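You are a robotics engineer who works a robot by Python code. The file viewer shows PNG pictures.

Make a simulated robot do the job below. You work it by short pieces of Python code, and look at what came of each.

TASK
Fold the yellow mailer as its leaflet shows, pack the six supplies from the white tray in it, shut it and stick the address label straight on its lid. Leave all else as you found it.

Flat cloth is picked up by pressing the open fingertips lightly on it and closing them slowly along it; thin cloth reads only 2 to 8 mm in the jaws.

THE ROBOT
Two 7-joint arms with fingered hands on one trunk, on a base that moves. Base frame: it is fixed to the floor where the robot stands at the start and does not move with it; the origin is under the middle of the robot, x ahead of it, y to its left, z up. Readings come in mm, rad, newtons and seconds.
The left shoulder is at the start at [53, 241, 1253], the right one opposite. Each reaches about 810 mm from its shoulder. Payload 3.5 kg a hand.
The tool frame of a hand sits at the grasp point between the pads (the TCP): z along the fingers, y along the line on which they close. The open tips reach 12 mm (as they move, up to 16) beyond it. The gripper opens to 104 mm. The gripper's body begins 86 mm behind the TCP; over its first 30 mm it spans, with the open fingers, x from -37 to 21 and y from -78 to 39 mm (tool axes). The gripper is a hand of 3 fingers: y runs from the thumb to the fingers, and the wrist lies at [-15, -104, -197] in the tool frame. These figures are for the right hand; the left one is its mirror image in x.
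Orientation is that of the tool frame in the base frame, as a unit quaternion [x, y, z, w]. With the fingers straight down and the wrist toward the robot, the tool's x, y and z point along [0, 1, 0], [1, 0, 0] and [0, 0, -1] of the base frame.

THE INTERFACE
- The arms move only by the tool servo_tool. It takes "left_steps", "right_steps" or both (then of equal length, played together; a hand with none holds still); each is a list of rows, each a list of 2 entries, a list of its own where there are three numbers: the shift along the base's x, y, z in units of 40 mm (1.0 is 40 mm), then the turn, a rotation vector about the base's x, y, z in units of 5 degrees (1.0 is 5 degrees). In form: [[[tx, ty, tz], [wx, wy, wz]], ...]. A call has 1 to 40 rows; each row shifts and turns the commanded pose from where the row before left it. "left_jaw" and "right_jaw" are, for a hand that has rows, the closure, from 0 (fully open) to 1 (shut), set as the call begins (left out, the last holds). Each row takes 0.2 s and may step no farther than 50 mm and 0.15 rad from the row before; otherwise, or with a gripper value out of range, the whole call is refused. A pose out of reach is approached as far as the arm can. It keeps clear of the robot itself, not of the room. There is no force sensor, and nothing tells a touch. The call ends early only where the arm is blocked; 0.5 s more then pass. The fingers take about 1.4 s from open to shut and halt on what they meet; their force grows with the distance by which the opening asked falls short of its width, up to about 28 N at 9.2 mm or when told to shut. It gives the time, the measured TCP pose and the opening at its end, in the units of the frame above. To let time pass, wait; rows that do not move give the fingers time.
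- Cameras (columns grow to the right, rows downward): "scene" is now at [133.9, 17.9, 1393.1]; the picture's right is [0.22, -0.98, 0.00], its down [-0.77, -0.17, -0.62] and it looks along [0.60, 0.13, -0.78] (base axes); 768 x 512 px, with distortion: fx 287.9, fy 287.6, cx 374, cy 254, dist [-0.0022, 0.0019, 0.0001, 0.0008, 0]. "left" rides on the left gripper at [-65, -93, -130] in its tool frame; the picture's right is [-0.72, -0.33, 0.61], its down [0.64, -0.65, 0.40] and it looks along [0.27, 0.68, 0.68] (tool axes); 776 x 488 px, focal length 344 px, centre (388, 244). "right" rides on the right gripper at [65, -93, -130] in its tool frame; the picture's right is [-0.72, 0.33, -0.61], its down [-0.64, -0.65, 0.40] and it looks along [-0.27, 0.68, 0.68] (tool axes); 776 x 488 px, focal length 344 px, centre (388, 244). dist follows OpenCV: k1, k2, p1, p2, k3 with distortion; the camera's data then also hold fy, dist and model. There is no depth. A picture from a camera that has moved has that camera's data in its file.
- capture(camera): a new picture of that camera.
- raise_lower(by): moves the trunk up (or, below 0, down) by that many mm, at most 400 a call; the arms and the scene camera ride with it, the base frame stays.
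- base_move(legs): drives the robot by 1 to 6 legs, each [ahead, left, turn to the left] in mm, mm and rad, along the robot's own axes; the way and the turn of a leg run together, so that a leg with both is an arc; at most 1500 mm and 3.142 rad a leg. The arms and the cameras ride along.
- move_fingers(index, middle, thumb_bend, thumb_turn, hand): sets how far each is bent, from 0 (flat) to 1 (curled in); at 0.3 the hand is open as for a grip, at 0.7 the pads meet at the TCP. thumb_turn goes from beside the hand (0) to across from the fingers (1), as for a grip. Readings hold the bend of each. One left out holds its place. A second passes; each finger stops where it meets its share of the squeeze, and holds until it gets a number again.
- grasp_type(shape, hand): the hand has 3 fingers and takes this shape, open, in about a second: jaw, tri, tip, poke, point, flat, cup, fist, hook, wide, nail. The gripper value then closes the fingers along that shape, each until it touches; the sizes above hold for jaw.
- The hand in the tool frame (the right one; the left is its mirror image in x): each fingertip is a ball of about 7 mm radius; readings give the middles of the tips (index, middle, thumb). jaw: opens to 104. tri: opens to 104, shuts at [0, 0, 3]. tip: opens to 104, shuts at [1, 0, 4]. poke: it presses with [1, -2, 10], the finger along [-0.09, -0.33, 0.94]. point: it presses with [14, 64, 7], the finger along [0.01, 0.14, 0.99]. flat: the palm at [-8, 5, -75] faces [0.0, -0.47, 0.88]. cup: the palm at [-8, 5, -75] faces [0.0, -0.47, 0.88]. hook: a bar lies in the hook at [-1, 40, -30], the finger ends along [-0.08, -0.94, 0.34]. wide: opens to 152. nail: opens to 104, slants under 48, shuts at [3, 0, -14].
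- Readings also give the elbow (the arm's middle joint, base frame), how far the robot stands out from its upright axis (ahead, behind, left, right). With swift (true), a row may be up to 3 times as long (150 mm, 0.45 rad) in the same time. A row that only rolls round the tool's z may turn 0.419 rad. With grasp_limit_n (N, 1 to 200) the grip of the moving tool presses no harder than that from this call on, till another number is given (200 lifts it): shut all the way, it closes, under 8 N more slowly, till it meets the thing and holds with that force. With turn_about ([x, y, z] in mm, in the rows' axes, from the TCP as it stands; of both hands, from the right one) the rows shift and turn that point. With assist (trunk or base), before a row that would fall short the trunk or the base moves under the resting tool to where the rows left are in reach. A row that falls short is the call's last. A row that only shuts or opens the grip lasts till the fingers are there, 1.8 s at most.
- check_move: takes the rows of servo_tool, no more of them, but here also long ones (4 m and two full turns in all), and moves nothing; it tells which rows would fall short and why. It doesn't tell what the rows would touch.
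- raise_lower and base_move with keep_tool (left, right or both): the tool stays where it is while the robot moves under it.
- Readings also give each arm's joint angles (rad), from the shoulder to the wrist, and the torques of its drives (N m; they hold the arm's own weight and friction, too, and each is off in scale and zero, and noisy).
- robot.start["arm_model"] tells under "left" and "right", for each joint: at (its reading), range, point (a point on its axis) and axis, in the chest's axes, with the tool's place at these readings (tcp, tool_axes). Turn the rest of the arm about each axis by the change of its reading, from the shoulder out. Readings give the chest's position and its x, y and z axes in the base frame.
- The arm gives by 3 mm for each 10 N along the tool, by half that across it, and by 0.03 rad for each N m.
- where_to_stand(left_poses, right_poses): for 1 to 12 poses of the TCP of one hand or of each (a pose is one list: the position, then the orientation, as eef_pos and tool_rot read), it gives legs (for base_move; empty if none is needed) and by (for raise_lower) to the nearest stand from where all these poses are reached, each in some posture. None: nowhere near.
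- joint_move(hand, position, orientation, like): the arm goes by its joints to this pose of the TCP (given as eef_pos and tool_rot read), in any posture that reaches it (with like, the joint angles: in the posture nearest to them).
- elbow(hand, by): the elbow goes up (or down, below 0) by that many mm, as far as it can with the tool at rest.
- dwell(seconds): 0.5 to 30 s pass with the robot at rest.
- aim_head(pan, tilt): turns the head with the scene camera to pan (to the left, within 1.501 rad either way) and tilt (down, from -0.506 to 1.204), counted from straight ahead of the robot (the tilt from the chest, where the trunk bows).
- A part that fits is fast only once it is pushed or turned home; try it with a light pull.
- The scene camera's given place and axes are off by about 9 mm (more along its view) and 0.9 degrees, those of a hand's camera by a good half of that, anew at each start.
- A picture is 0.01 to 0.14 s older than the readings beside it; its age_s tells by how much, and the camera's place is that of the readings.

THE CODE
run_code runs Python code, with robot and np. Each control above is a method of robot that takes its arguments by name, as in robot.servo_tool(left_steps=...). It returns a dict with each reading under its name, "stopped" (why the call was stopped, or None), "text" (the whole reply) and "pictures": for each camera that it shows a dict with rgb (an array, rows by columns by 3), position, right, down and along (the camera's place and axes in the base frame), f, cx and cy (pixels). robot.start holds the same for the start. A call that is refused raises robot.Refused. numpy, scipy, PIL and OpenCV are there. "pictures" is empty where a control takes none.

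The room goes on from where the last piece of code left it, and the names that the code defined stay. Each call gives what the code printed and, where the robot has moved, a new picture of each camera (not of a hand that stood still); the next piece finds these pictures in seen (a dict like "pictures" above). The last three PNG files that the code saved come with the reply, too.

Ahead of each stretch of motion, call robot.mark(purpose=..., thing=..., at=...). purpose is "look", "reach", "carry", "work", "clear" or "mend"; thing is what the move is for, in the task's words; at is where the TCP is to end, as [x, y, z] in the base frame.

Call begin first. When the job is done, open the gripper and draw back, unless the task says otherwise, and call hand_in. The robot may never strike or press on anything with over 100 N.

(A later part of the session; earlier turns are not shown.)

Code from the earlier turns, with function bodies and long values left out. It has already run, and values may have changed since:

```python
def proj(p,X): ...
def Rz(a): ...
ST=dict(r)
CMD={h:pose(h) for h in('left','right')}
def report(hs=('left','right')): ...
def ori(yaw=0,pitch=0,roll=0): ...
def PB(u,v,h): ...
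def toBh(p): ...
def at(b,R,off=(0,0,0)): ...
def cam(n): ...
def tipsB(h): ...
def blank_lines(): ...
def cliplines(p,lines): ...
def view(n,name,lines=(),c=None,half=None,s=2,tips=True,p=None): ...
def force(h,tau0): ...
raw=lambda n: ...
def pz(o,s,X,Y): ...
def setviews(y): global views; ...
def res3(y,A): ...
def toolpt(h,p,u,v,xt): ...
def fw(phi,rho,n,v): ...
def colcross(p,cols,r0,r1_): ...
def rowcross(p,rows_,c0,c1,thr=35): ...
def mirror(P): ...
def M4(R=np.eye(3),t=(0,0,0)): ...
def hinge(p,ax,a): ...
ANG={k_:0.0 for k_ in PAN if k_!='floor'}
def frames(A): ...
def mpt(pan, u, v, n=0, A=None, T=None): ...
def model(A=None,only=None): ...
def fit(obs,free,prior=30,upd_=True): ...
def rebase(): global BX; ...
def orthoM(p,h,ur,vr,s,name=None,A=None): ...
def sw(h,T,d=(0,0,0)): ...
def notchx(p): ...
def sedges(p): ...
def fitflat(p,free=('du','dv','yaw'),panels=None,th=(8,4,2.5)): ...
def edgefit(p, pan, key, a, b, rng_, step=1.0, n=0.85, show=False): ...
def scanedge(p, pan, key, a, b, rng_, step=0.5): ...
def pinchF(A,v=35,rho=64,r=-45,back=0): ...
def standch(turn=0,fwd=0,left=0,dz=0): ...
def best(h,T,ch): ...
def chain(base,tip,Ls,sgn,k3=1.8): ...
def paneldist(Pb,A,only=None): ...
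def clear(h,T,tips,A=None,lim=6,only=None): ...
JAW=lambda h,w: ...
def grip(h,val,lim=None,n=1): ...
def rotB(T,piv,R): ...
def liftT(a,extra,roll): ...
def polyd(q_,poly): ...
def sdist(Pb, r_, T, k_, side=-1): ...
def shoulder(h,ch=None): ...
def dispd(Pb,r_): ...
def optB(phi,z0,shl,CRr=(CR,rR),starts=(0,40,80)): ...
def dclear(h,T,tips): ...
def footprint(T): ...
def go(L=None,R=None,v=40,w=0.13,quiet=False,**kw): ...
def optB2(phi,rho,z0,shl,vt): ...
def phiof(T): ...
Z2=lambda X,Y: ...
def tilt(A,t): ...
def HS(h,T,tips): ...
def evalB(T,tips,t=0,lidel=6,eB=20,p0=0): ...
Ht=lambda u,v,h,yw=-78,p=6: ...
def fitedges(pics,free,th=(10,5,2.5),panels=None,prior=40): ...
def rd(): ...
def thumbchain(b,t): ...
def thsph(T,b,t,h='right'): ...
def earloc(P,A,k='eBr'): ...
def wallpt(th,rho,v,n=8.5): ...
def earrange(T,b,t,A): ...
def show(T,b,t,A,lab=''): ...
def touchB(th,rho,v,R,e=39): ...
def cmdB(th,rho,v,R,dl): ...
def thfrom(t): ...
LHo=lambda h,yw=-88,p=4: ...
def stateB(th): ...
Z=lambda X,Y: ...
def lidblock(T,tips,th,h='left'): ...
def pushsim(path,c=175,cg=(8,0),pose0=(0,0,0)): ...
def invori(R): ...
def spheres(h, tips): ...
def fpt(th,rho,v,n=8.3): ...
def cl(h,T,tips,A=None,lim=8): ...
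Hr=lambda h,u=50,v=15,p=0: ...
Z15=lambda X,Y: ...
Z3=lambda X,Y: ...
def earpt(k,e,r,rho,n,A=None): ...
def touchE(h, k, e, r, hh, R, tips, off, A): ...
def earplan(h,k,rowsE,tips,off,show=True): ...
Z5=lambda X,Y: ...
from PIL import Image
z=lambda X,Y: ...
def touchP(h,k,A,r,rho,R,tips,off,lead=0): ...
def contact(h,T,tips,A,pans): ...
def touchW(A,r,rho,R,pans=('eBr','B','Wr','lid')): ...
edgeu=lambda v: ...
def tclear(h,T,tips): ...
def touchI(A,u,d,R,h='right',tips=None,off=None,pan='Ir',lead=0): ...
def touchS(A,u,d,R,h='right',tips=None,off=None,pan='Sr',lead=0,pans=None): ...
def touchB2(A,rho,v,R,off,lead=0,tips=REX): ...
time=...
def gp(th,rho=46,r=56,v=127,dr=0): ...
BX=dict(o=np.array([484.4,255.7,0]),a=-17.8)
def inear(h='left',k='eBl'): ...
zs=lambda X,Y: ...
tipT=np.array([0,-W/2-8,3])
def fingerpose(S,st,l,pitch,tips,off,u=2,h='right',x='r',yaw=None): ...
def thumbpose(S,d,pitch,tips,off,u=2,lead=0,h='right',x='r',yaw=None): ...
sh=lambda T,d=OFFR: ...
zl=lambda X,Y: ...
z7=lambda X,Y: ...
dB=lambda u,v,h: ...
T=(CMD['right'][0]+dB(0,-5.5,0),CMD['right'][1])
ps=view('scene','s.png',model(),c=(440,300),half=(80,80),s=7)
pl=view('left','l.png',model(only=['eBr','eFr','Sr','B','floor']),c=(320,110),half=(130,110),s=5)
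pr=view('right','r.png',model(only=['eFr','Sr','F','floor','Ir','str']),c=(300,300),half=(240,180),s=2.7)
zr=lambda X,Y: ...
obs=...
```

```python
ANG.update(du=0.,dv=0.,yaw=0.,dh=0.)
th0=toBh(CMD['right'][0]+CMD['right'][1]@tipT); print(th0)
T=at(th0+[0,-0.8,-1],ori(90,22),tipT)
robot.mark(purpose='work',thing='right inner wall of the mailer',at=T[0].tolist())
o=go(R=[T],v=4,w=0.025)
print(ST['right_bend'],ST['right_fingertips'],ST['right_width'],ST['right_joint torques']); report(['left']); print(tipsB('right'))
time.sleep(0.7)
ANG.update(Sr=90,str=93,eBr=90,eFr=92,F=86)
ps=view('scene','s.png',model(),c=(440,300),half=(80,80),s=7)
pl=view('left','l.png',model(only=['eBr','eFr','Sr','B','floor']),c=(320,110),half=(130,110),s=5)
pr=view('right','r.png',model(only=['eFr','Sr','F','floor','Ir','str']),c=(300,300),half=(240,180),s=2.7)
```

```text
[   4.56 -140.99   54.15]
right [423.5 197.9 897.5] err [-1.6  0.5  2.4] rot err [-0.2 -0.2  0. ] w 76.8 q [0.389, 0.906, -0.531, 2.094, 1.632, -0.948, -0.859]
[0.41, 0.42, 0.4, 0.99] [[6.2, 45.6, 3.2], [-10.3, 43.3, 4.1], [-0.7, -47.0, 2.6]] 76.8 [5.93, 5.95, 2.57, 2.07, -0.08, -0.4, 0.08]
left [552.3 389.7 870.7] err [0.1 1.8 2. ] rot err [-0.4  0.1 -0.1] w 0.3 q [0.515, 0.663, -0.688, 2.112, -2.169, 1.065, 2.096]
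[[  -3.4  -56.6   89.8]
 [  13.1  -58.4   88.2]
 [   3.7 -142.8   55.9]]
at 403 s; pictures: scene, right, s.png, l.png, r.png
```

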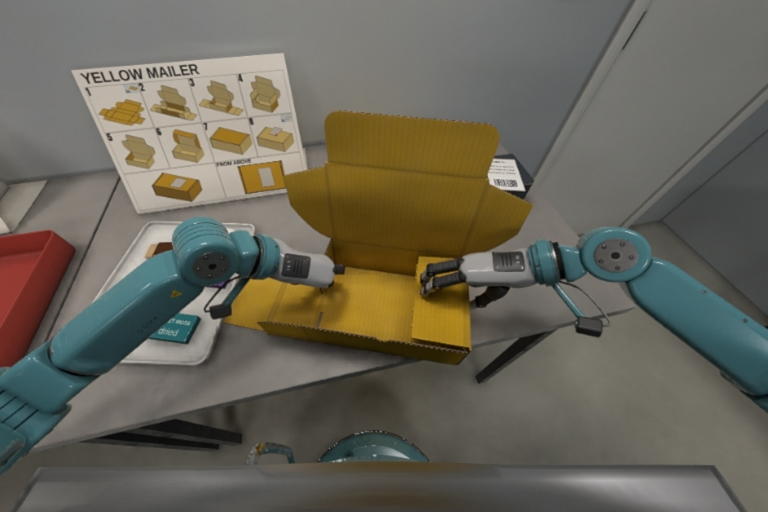

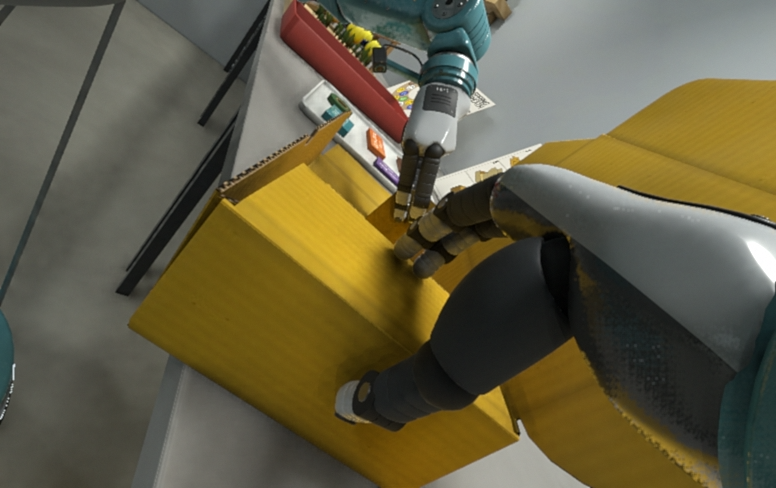

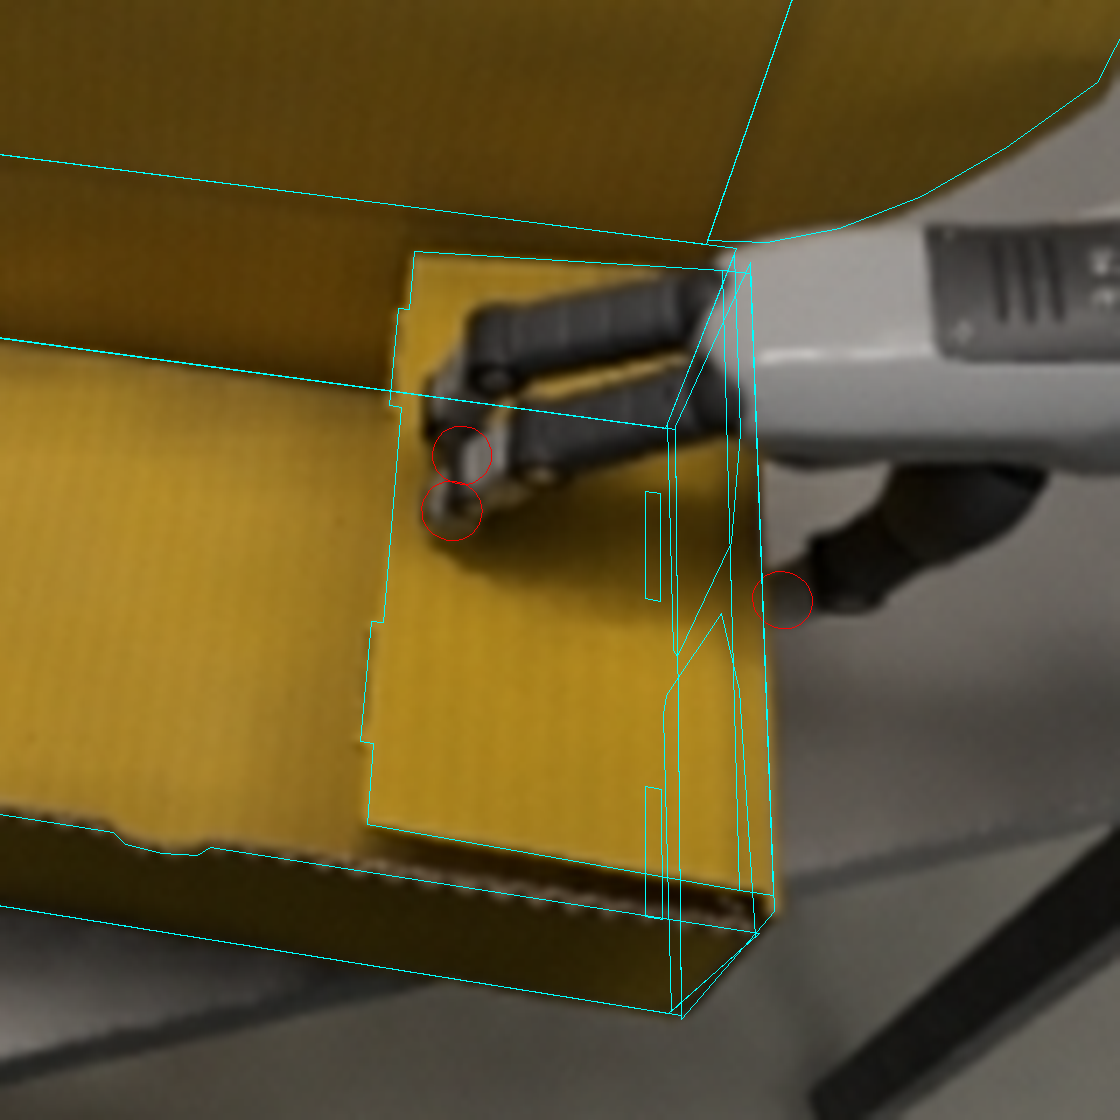

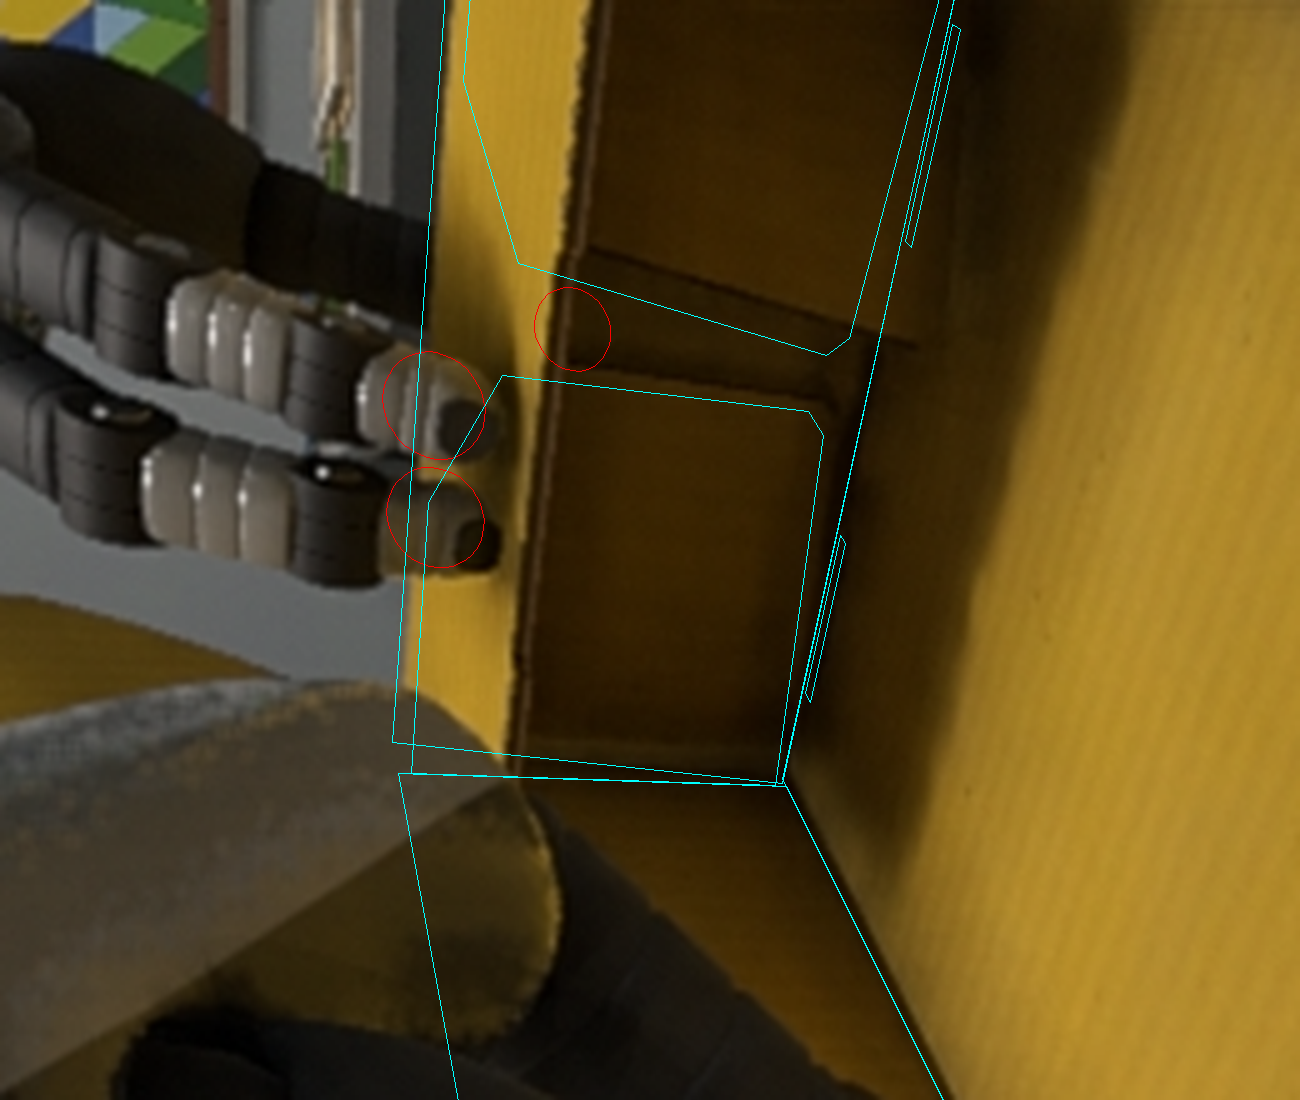

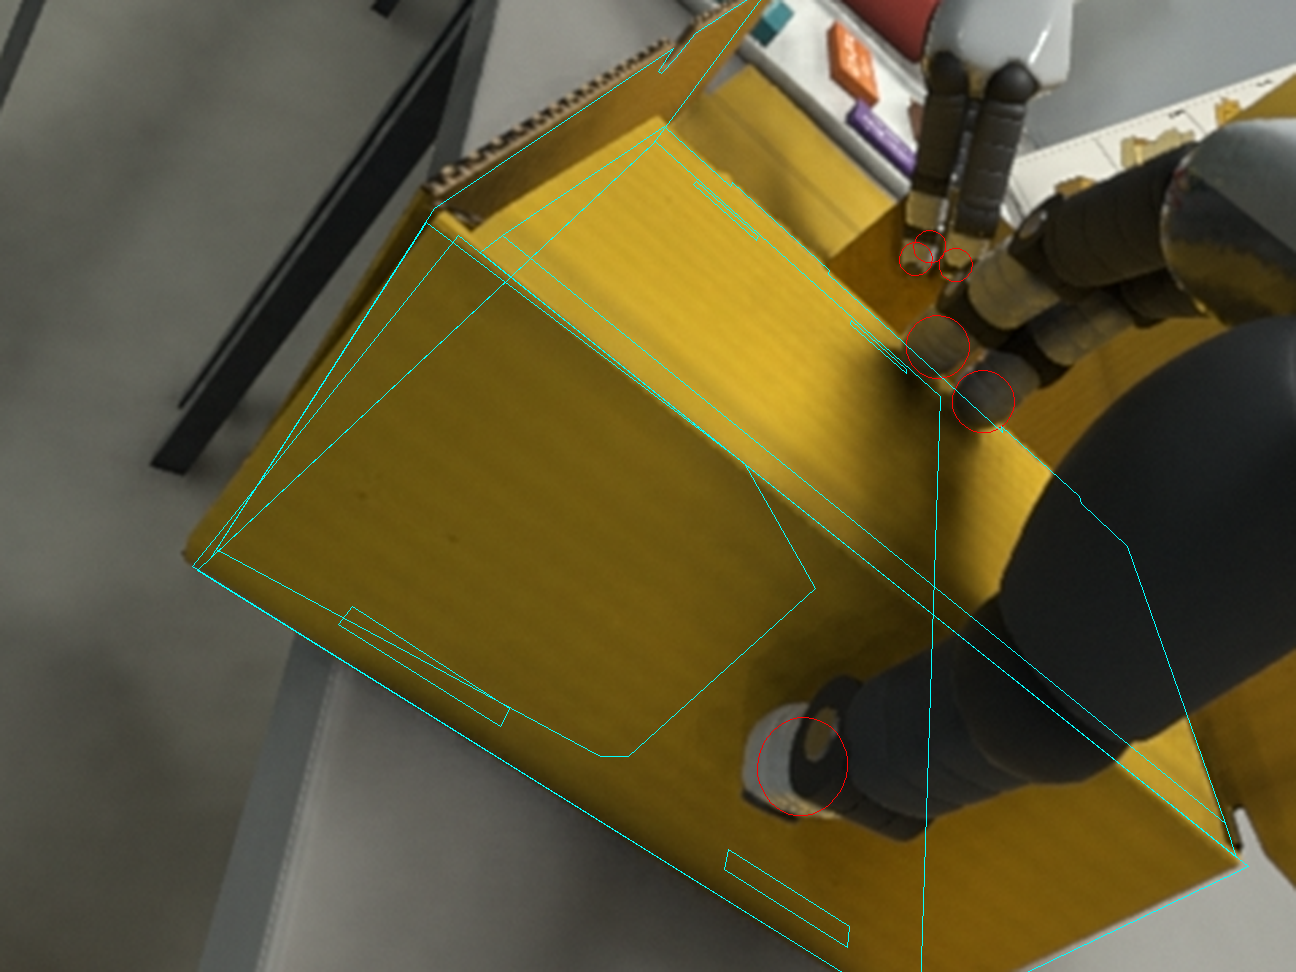

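```python
ANG.update(eFr=110)
obs=[(pl,zl(830,400),('eBr',91,-208)),(pl,zl(918,347),('eFr',-91,-208)),(pl,zl(940,338),('eFr',-87.5,-204)),
(pl,zl(795,778),('floor',85,-129,0.85)),(pl,zl(577,258),('Ir',-30,-305)),(pl,zl(523,660),('Ir',30,-305)),
(pr,zr(440,208),('Sr',-86,-215,-0.85)),(pr,zr(660,116),('Ir',-79,-302,-0.85)),(pr,zr(183,555),('Sr',-86,-131,-0.85)),(pr,zr(422,188),('F',-168,-128,-0.85)),(pr,zr(1243,862),('Sr',86,-215,-0.85)),
(ps,z7(418,260),('Ir',79,-302)),(ps,z7(368,826),('Ir',-79,-302)),(ps,z7(752,930),('F',-168,-128))]
fit(obs,['du','dv','yaw','eBr','eFr','F','Sr','str','dh'],prior=100)
pl2=view('left','l.png',model(only=['eBr','eFr','Sr','B','floor','Ir']),c=(340,70),half=(80,70),s=8,p=pl)
im=np.array(Image.open('l.png')).astype(float); Image.fromarray(np.clip(255*(im/255)**0.55,0,255).astype('uint8')).save('l.png')
print(mpt('eFr',-162,-184),mpt('Ir',-30,-240,0.85),mpt('Ir',0,-302))
```

```text
{'du': -1.1, 'dv': 1.2, 'yaw': -1.0, 'eBr': 92.8, 'eFr': 120.7, 'F': 86.7, 'Sr': 90.2, 'str': 94.1, 'dh': -0.6} res [1.7 0.5 2.2 1.7 2.3 2.9 2.6 2.6 2.1 0.7 2.8 0.7 2.2 1.8]
[-43.74 -96.68  79.28] [ -32.63 -103.2    80.9 ] [ -1.82 -42.33  77.09]
at 403 s; pictures: l.png
```

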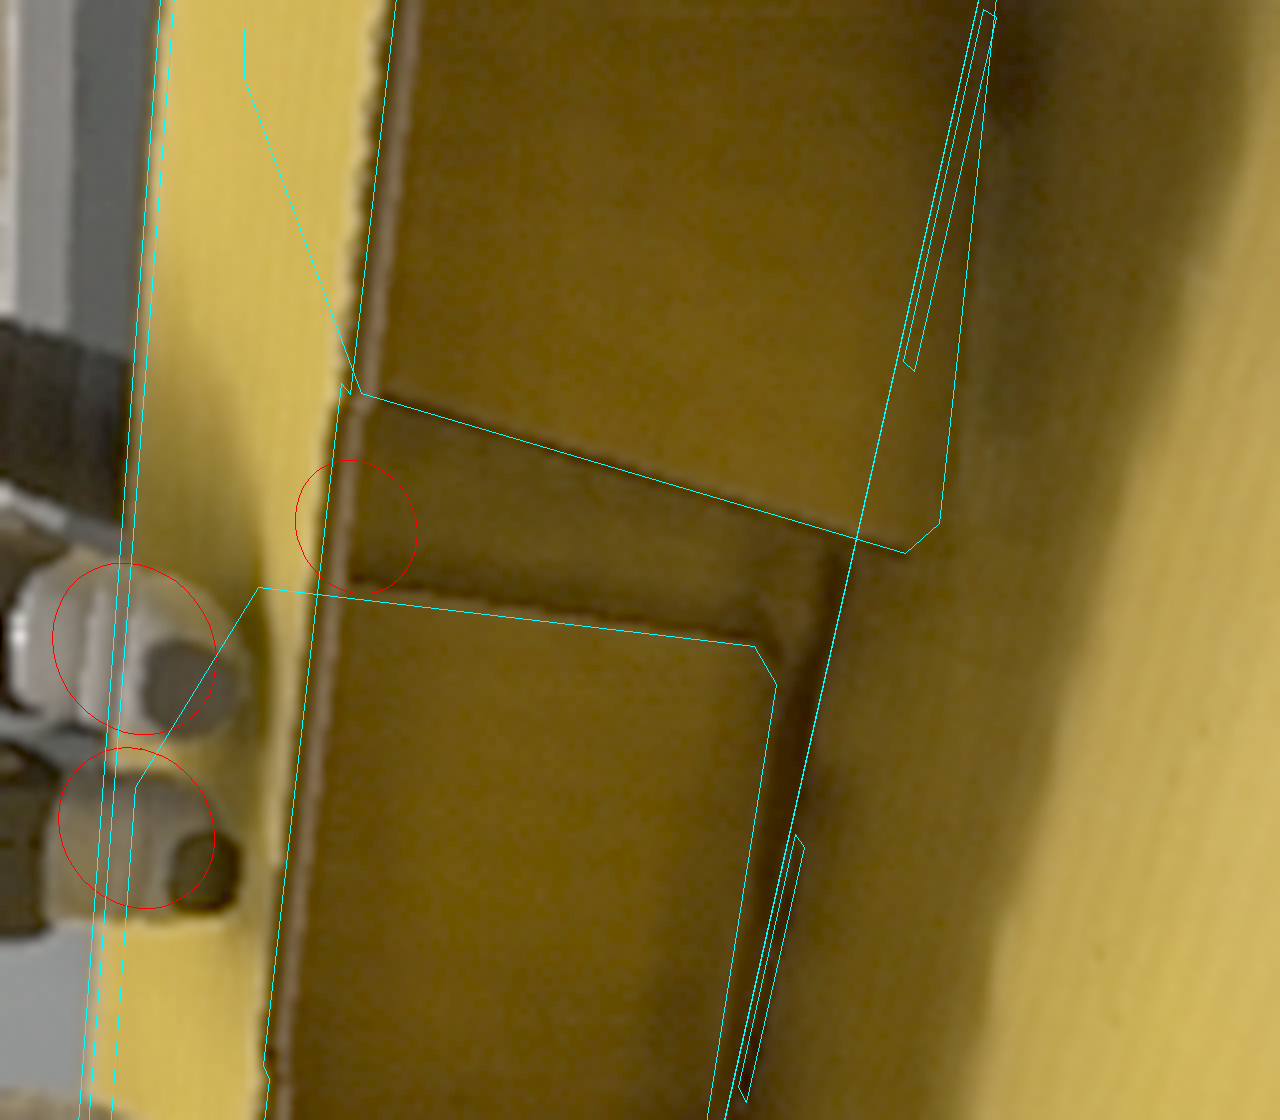

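```python
ANG.update(du=0.,dv=0.,yaw=0.,dh=0.)
th0=toBh(CMD['right'][0]+CMD['right'][1]@tipT); print(th0)
T=at(th0+[0,-0.6,0],ori(90,16),tipT)
o=go(R=[T],v=4,w=0.02)
print(ST['right_bend'],ST['right_fingertips'],ST['right_width'],ST['right_joint torques']); report(['left']); print(tipsB('right'))
time.sleep(0.7)
ANG.update(Sr=90,str=101,eBr=90,eFr=92,F=89)
def gam(n,g=0.55):
    im=np.array(Image.open(n)).astype(float); Image.fromarray(np.clip(255*(im/255)**g,0,255).astype('uint8')).save(n)
ps=view('scene','s.png',model(),c=(440,300),half=(80,80),s=7)
pl=view('left','l.png',model(only=['eBr','eFr','Sr','B','floor']),c=(320,110),half=(130,110),s=5); gam('l.png')
```

```text
[   4.56 -141.79   53.15]
right [423.6 198.4 897.9] err [-2.1 -0.2  7.3] rot err [ 0.1 -0.9 -0.2] w 76.9 q [0.468, 0.895, -0.586, 2.129, 1.506, -1.007, -0.716]
[0.41, 0.41, 0.4, 0.99] [[6.2, 45.6, 3.2], [-11.3, 45.1, 2.7], [-0.7, -47.0, 2.6]] 76.9 [3.91, 6.2, 1.5, 0.93, -0.57, -0.56, -0.04]
left [552.2 389.4 871. ] err [-0.   1.5  2.3] rot err [-0.3 -0.  -0.1] w 0.3 q [0.515, 0.663, -0.688, 2.112, -2.169, 1.065, 2.094]
[[  -3.4  -55.    86. ]
 [  14.1  -55.7   86.6]
 [   3.4 -144.    60.4]]
at 405 s; pictures: scene, right, s.png, l.png
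```

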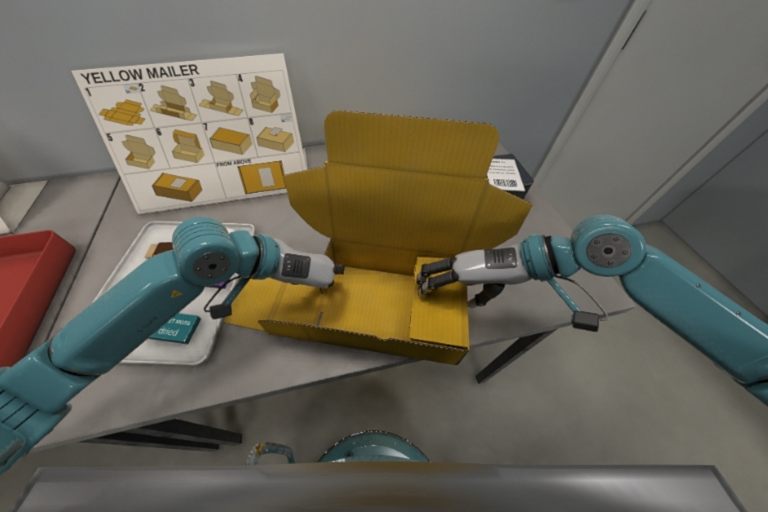

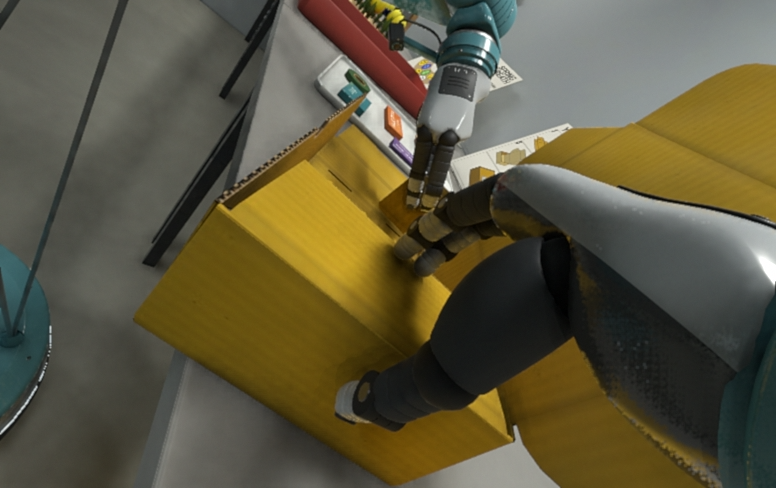

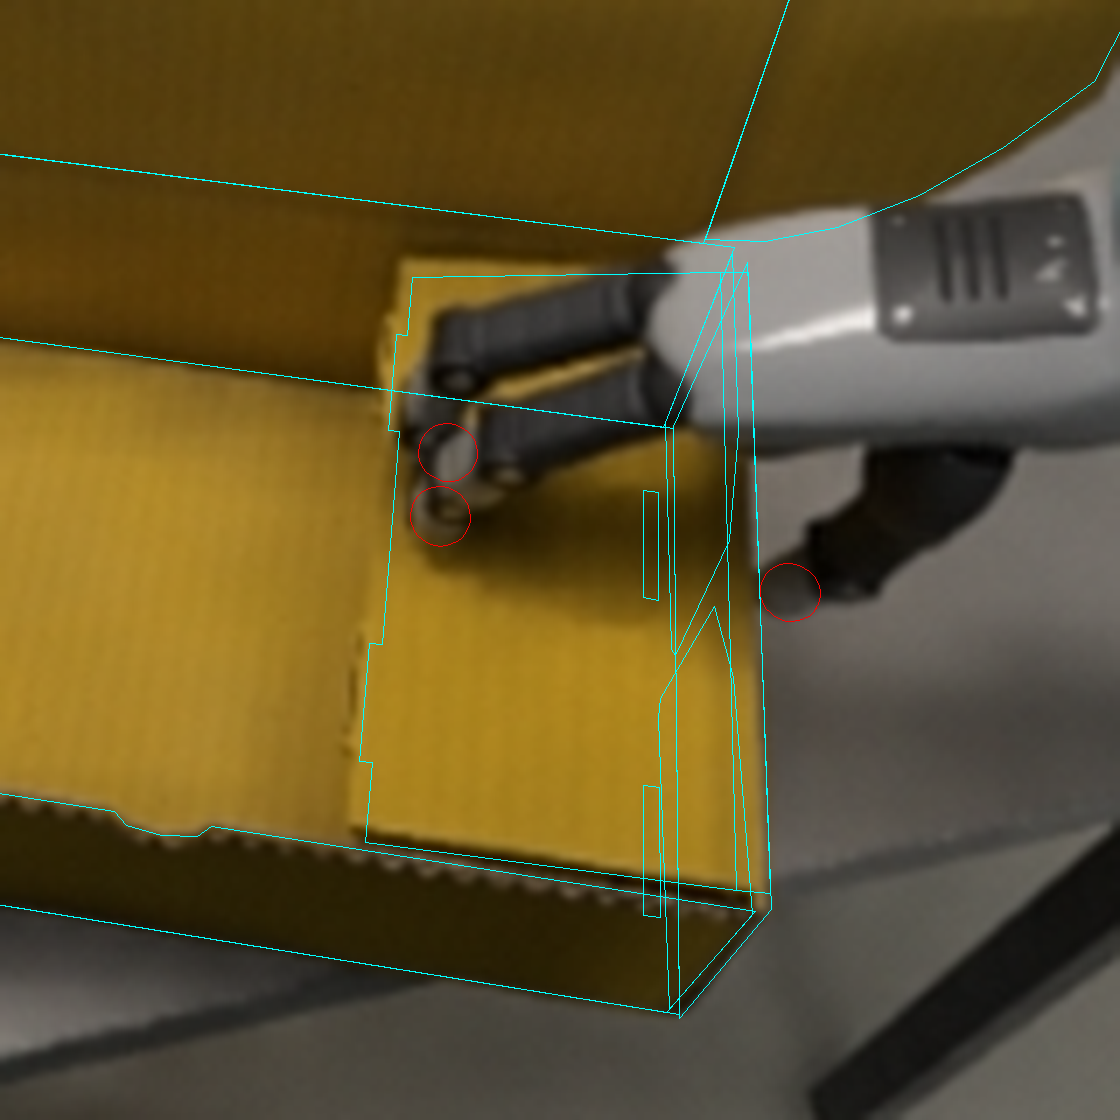

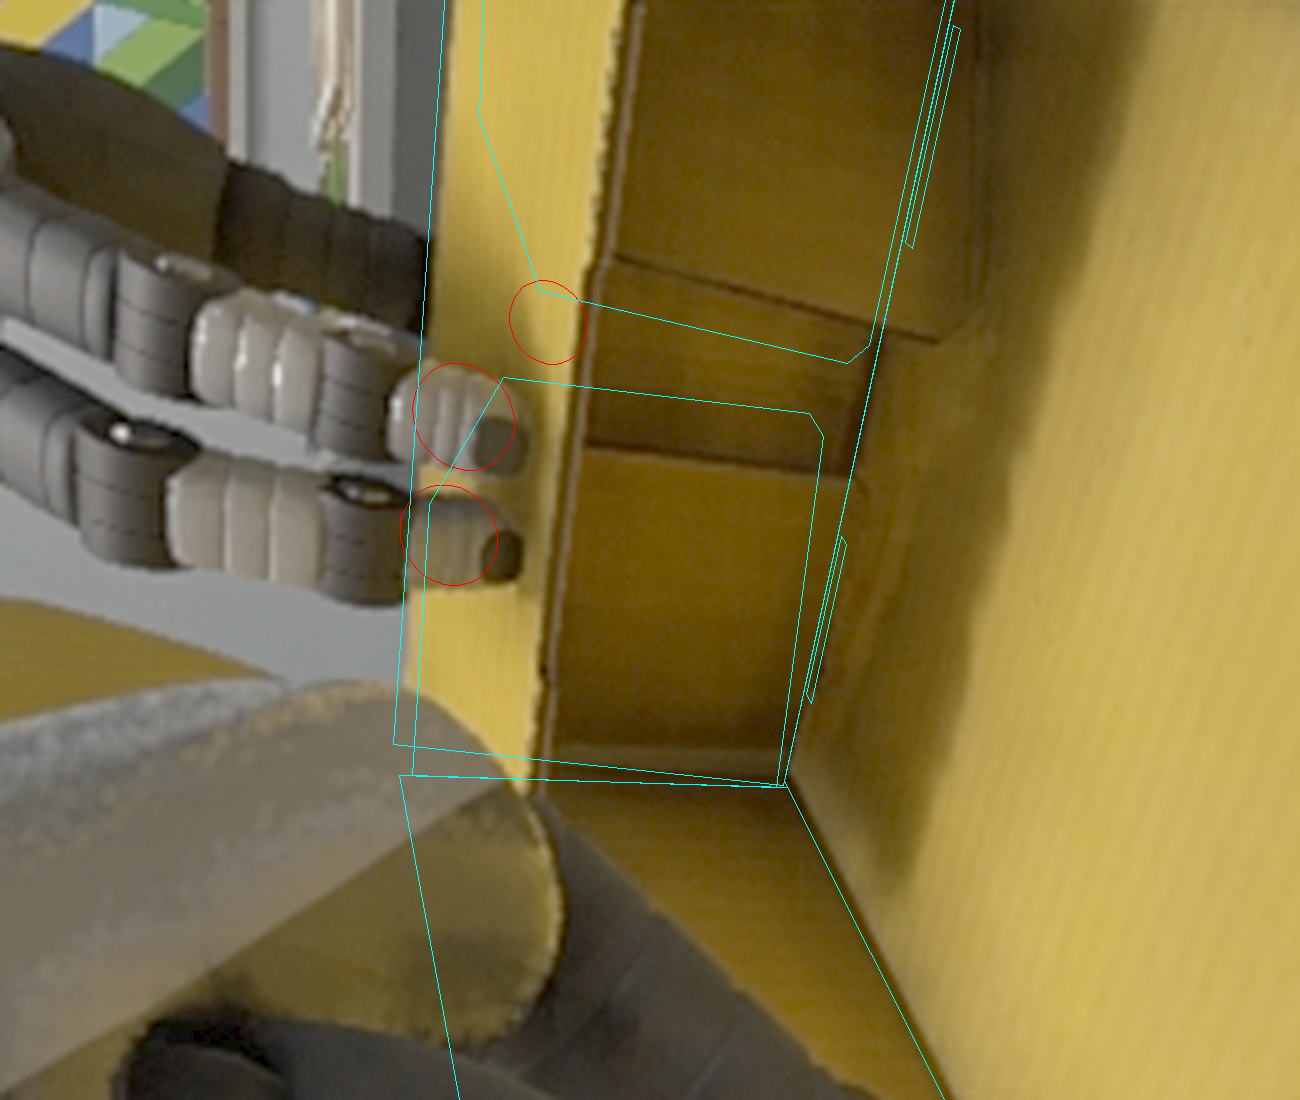

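```python
c=CMD['right']
P=[(c[0]+dB(0,-2,5),c[1]),(c[0]+dB(0,-7,9),c[1])]
robot.mark(purpose='mend',thing='right inner wall of the mailer',at=P[-1][0].tolist())
o=go(R=P,v=2.2)
print(ST['right_bend'],ST['right_fingertips'],ST['right_width'],ST['right_joint torques']); report(['left']); print(tipsB('right'))
time.sleep(0.7)
ANG.update(Sr=85,str=99,eBr=88,eFr=92,F=86)
ps=view('scene','s.png',model(),c=(440,300),half=(80,80),s=7)
pl=view('left','l.png',model(only=['eBr','eFr','Sr','B','floor']),c=(320,110),half=(130,110),s=5); gam('l.png')
```

```text
right [420.4 192.4 900.8] err [-2.1  0.   1.2] rot err [-0.4  0.1 -0. ] w 78.5 q [0.471, 0.918, -0.572, 2.138, 1.529, -1.023, -0.709]
[0.41, 0.4, 0.4, 0.99] [[6.2, 45.6, 3.2], [-12.1, 46.6, 3.6], [-0.7, -47.0, 2.6]] 78.5 [6.69, 5.96, 3.61, 2.39, 0.12, 0.08, 0.08]
left [552.2 389.6 870.7] err [-0.   1.7  2. ] rot err [-0.3  0.1  0. ] w 0.3 q [0.515, 0.663, -0.688, 2.112, -2.169, 1.065, 2.096]
[[  -3.6  -61.7   88.3]
 [  14.7  -60.6   88.2]
 [   3.4 -151.    63.9]]
at 407 s; pictures: scene, right, s.png, l.png
```

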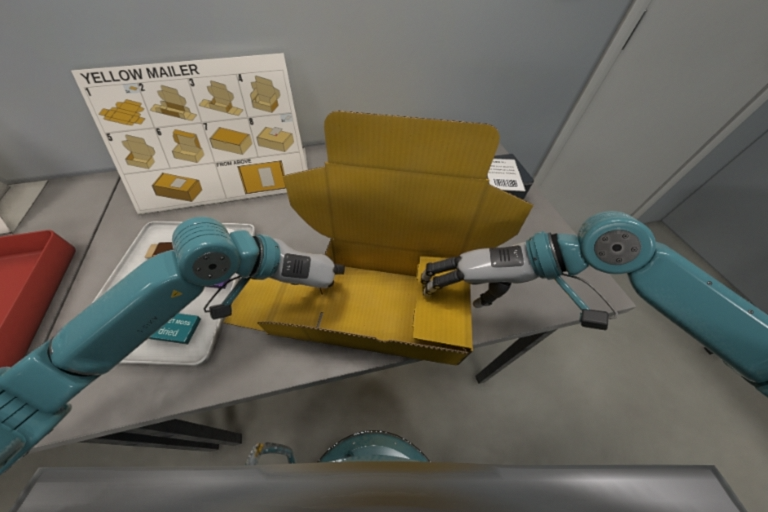

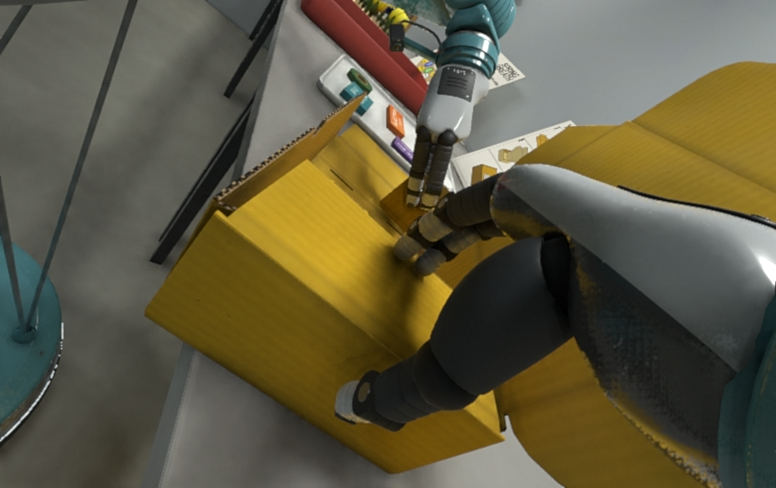

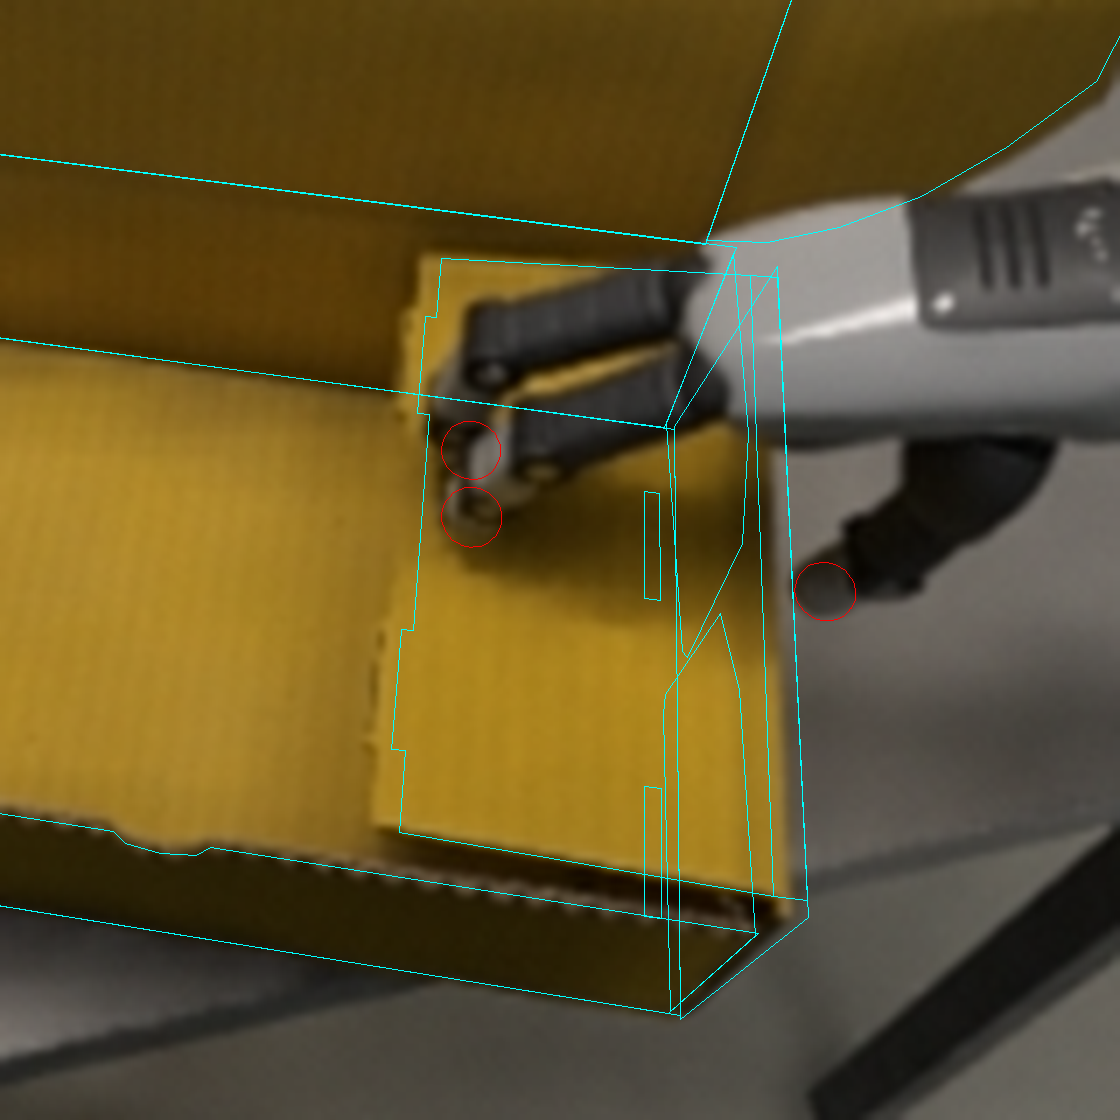

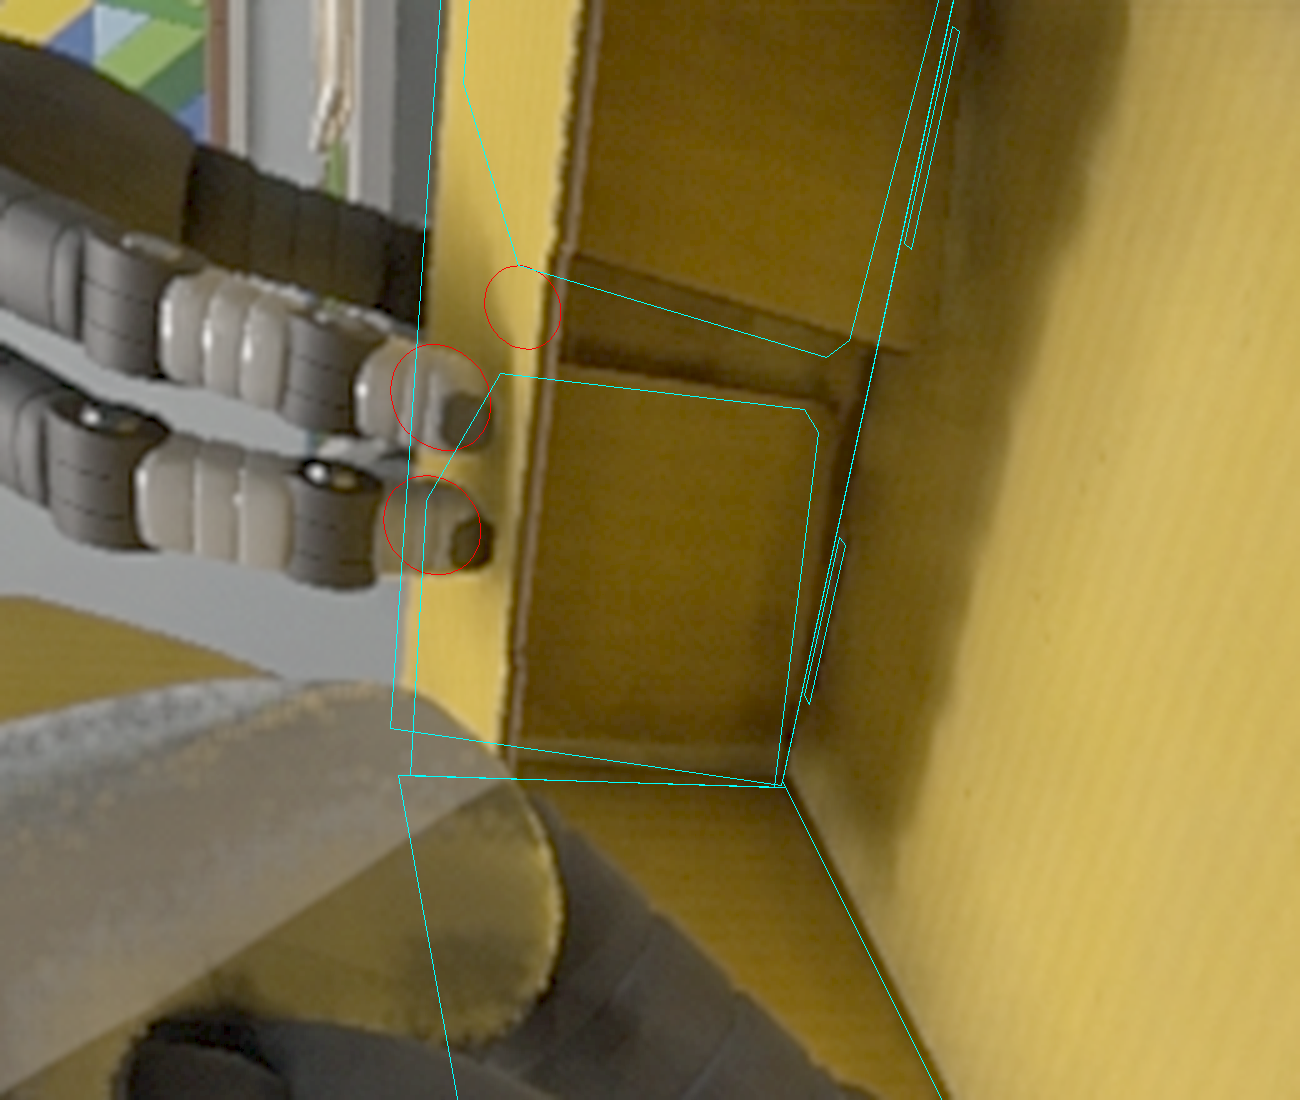

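```python
c=CMD['right']
P=[(c[0]+dB(0,-1,6),c[1])]
o=go(R=P,v=3)
print(ST['right_bend'],ST['right_fingertips'],ST['right_width'],ST['right_joint torques']); report(['left']); print(tipsB('right'))
time.sleep(0.7)
ANG.update(Sr=86,str=94,eBr=88,eFr=92,F=83)
ps=view('scene','s.png',model(),c=(440,300),half=(80,80),s=7)
pl=view('left','l.png',model(only=['eBr','eFr','Sr','B','floor']),c=(320,110),half=(130,110),s=5); gam('l.png')
```

```text
right [419.9 190.3 906. ] err [-2.2 -1.2  0.4] rot err [-0.5  0.1 -0.1] w 77.0 q [0.482, 0.923, -0.569, 2.147, 1.534, -1.033, -0.695]
[0.41, 0.42, 0.4, 0.99] [[6.2, 45.6, 3.2], [-11.8, 44.2, 2.5], [-0.7, -47.0, 2.6]] 77.0 [7.98, 4.54, 4.17, 2.86, 0.52, 0.57, 0.08]
left [552.2 389.4 870.7] err [-0.   1.5  2. ] rot err [-0.3  0.1  0. ] w 0.3 q [0.515, 0.663, -0.688, 2.112, -2.169, 1.065, 2.096]
[[  -3.   -63.7   93.4]
 [  15.   -65.3   93.7]
 [   3.8 -153.1   69.2]]
at 408 s; pictures: scene, right, s.png, l.png
```

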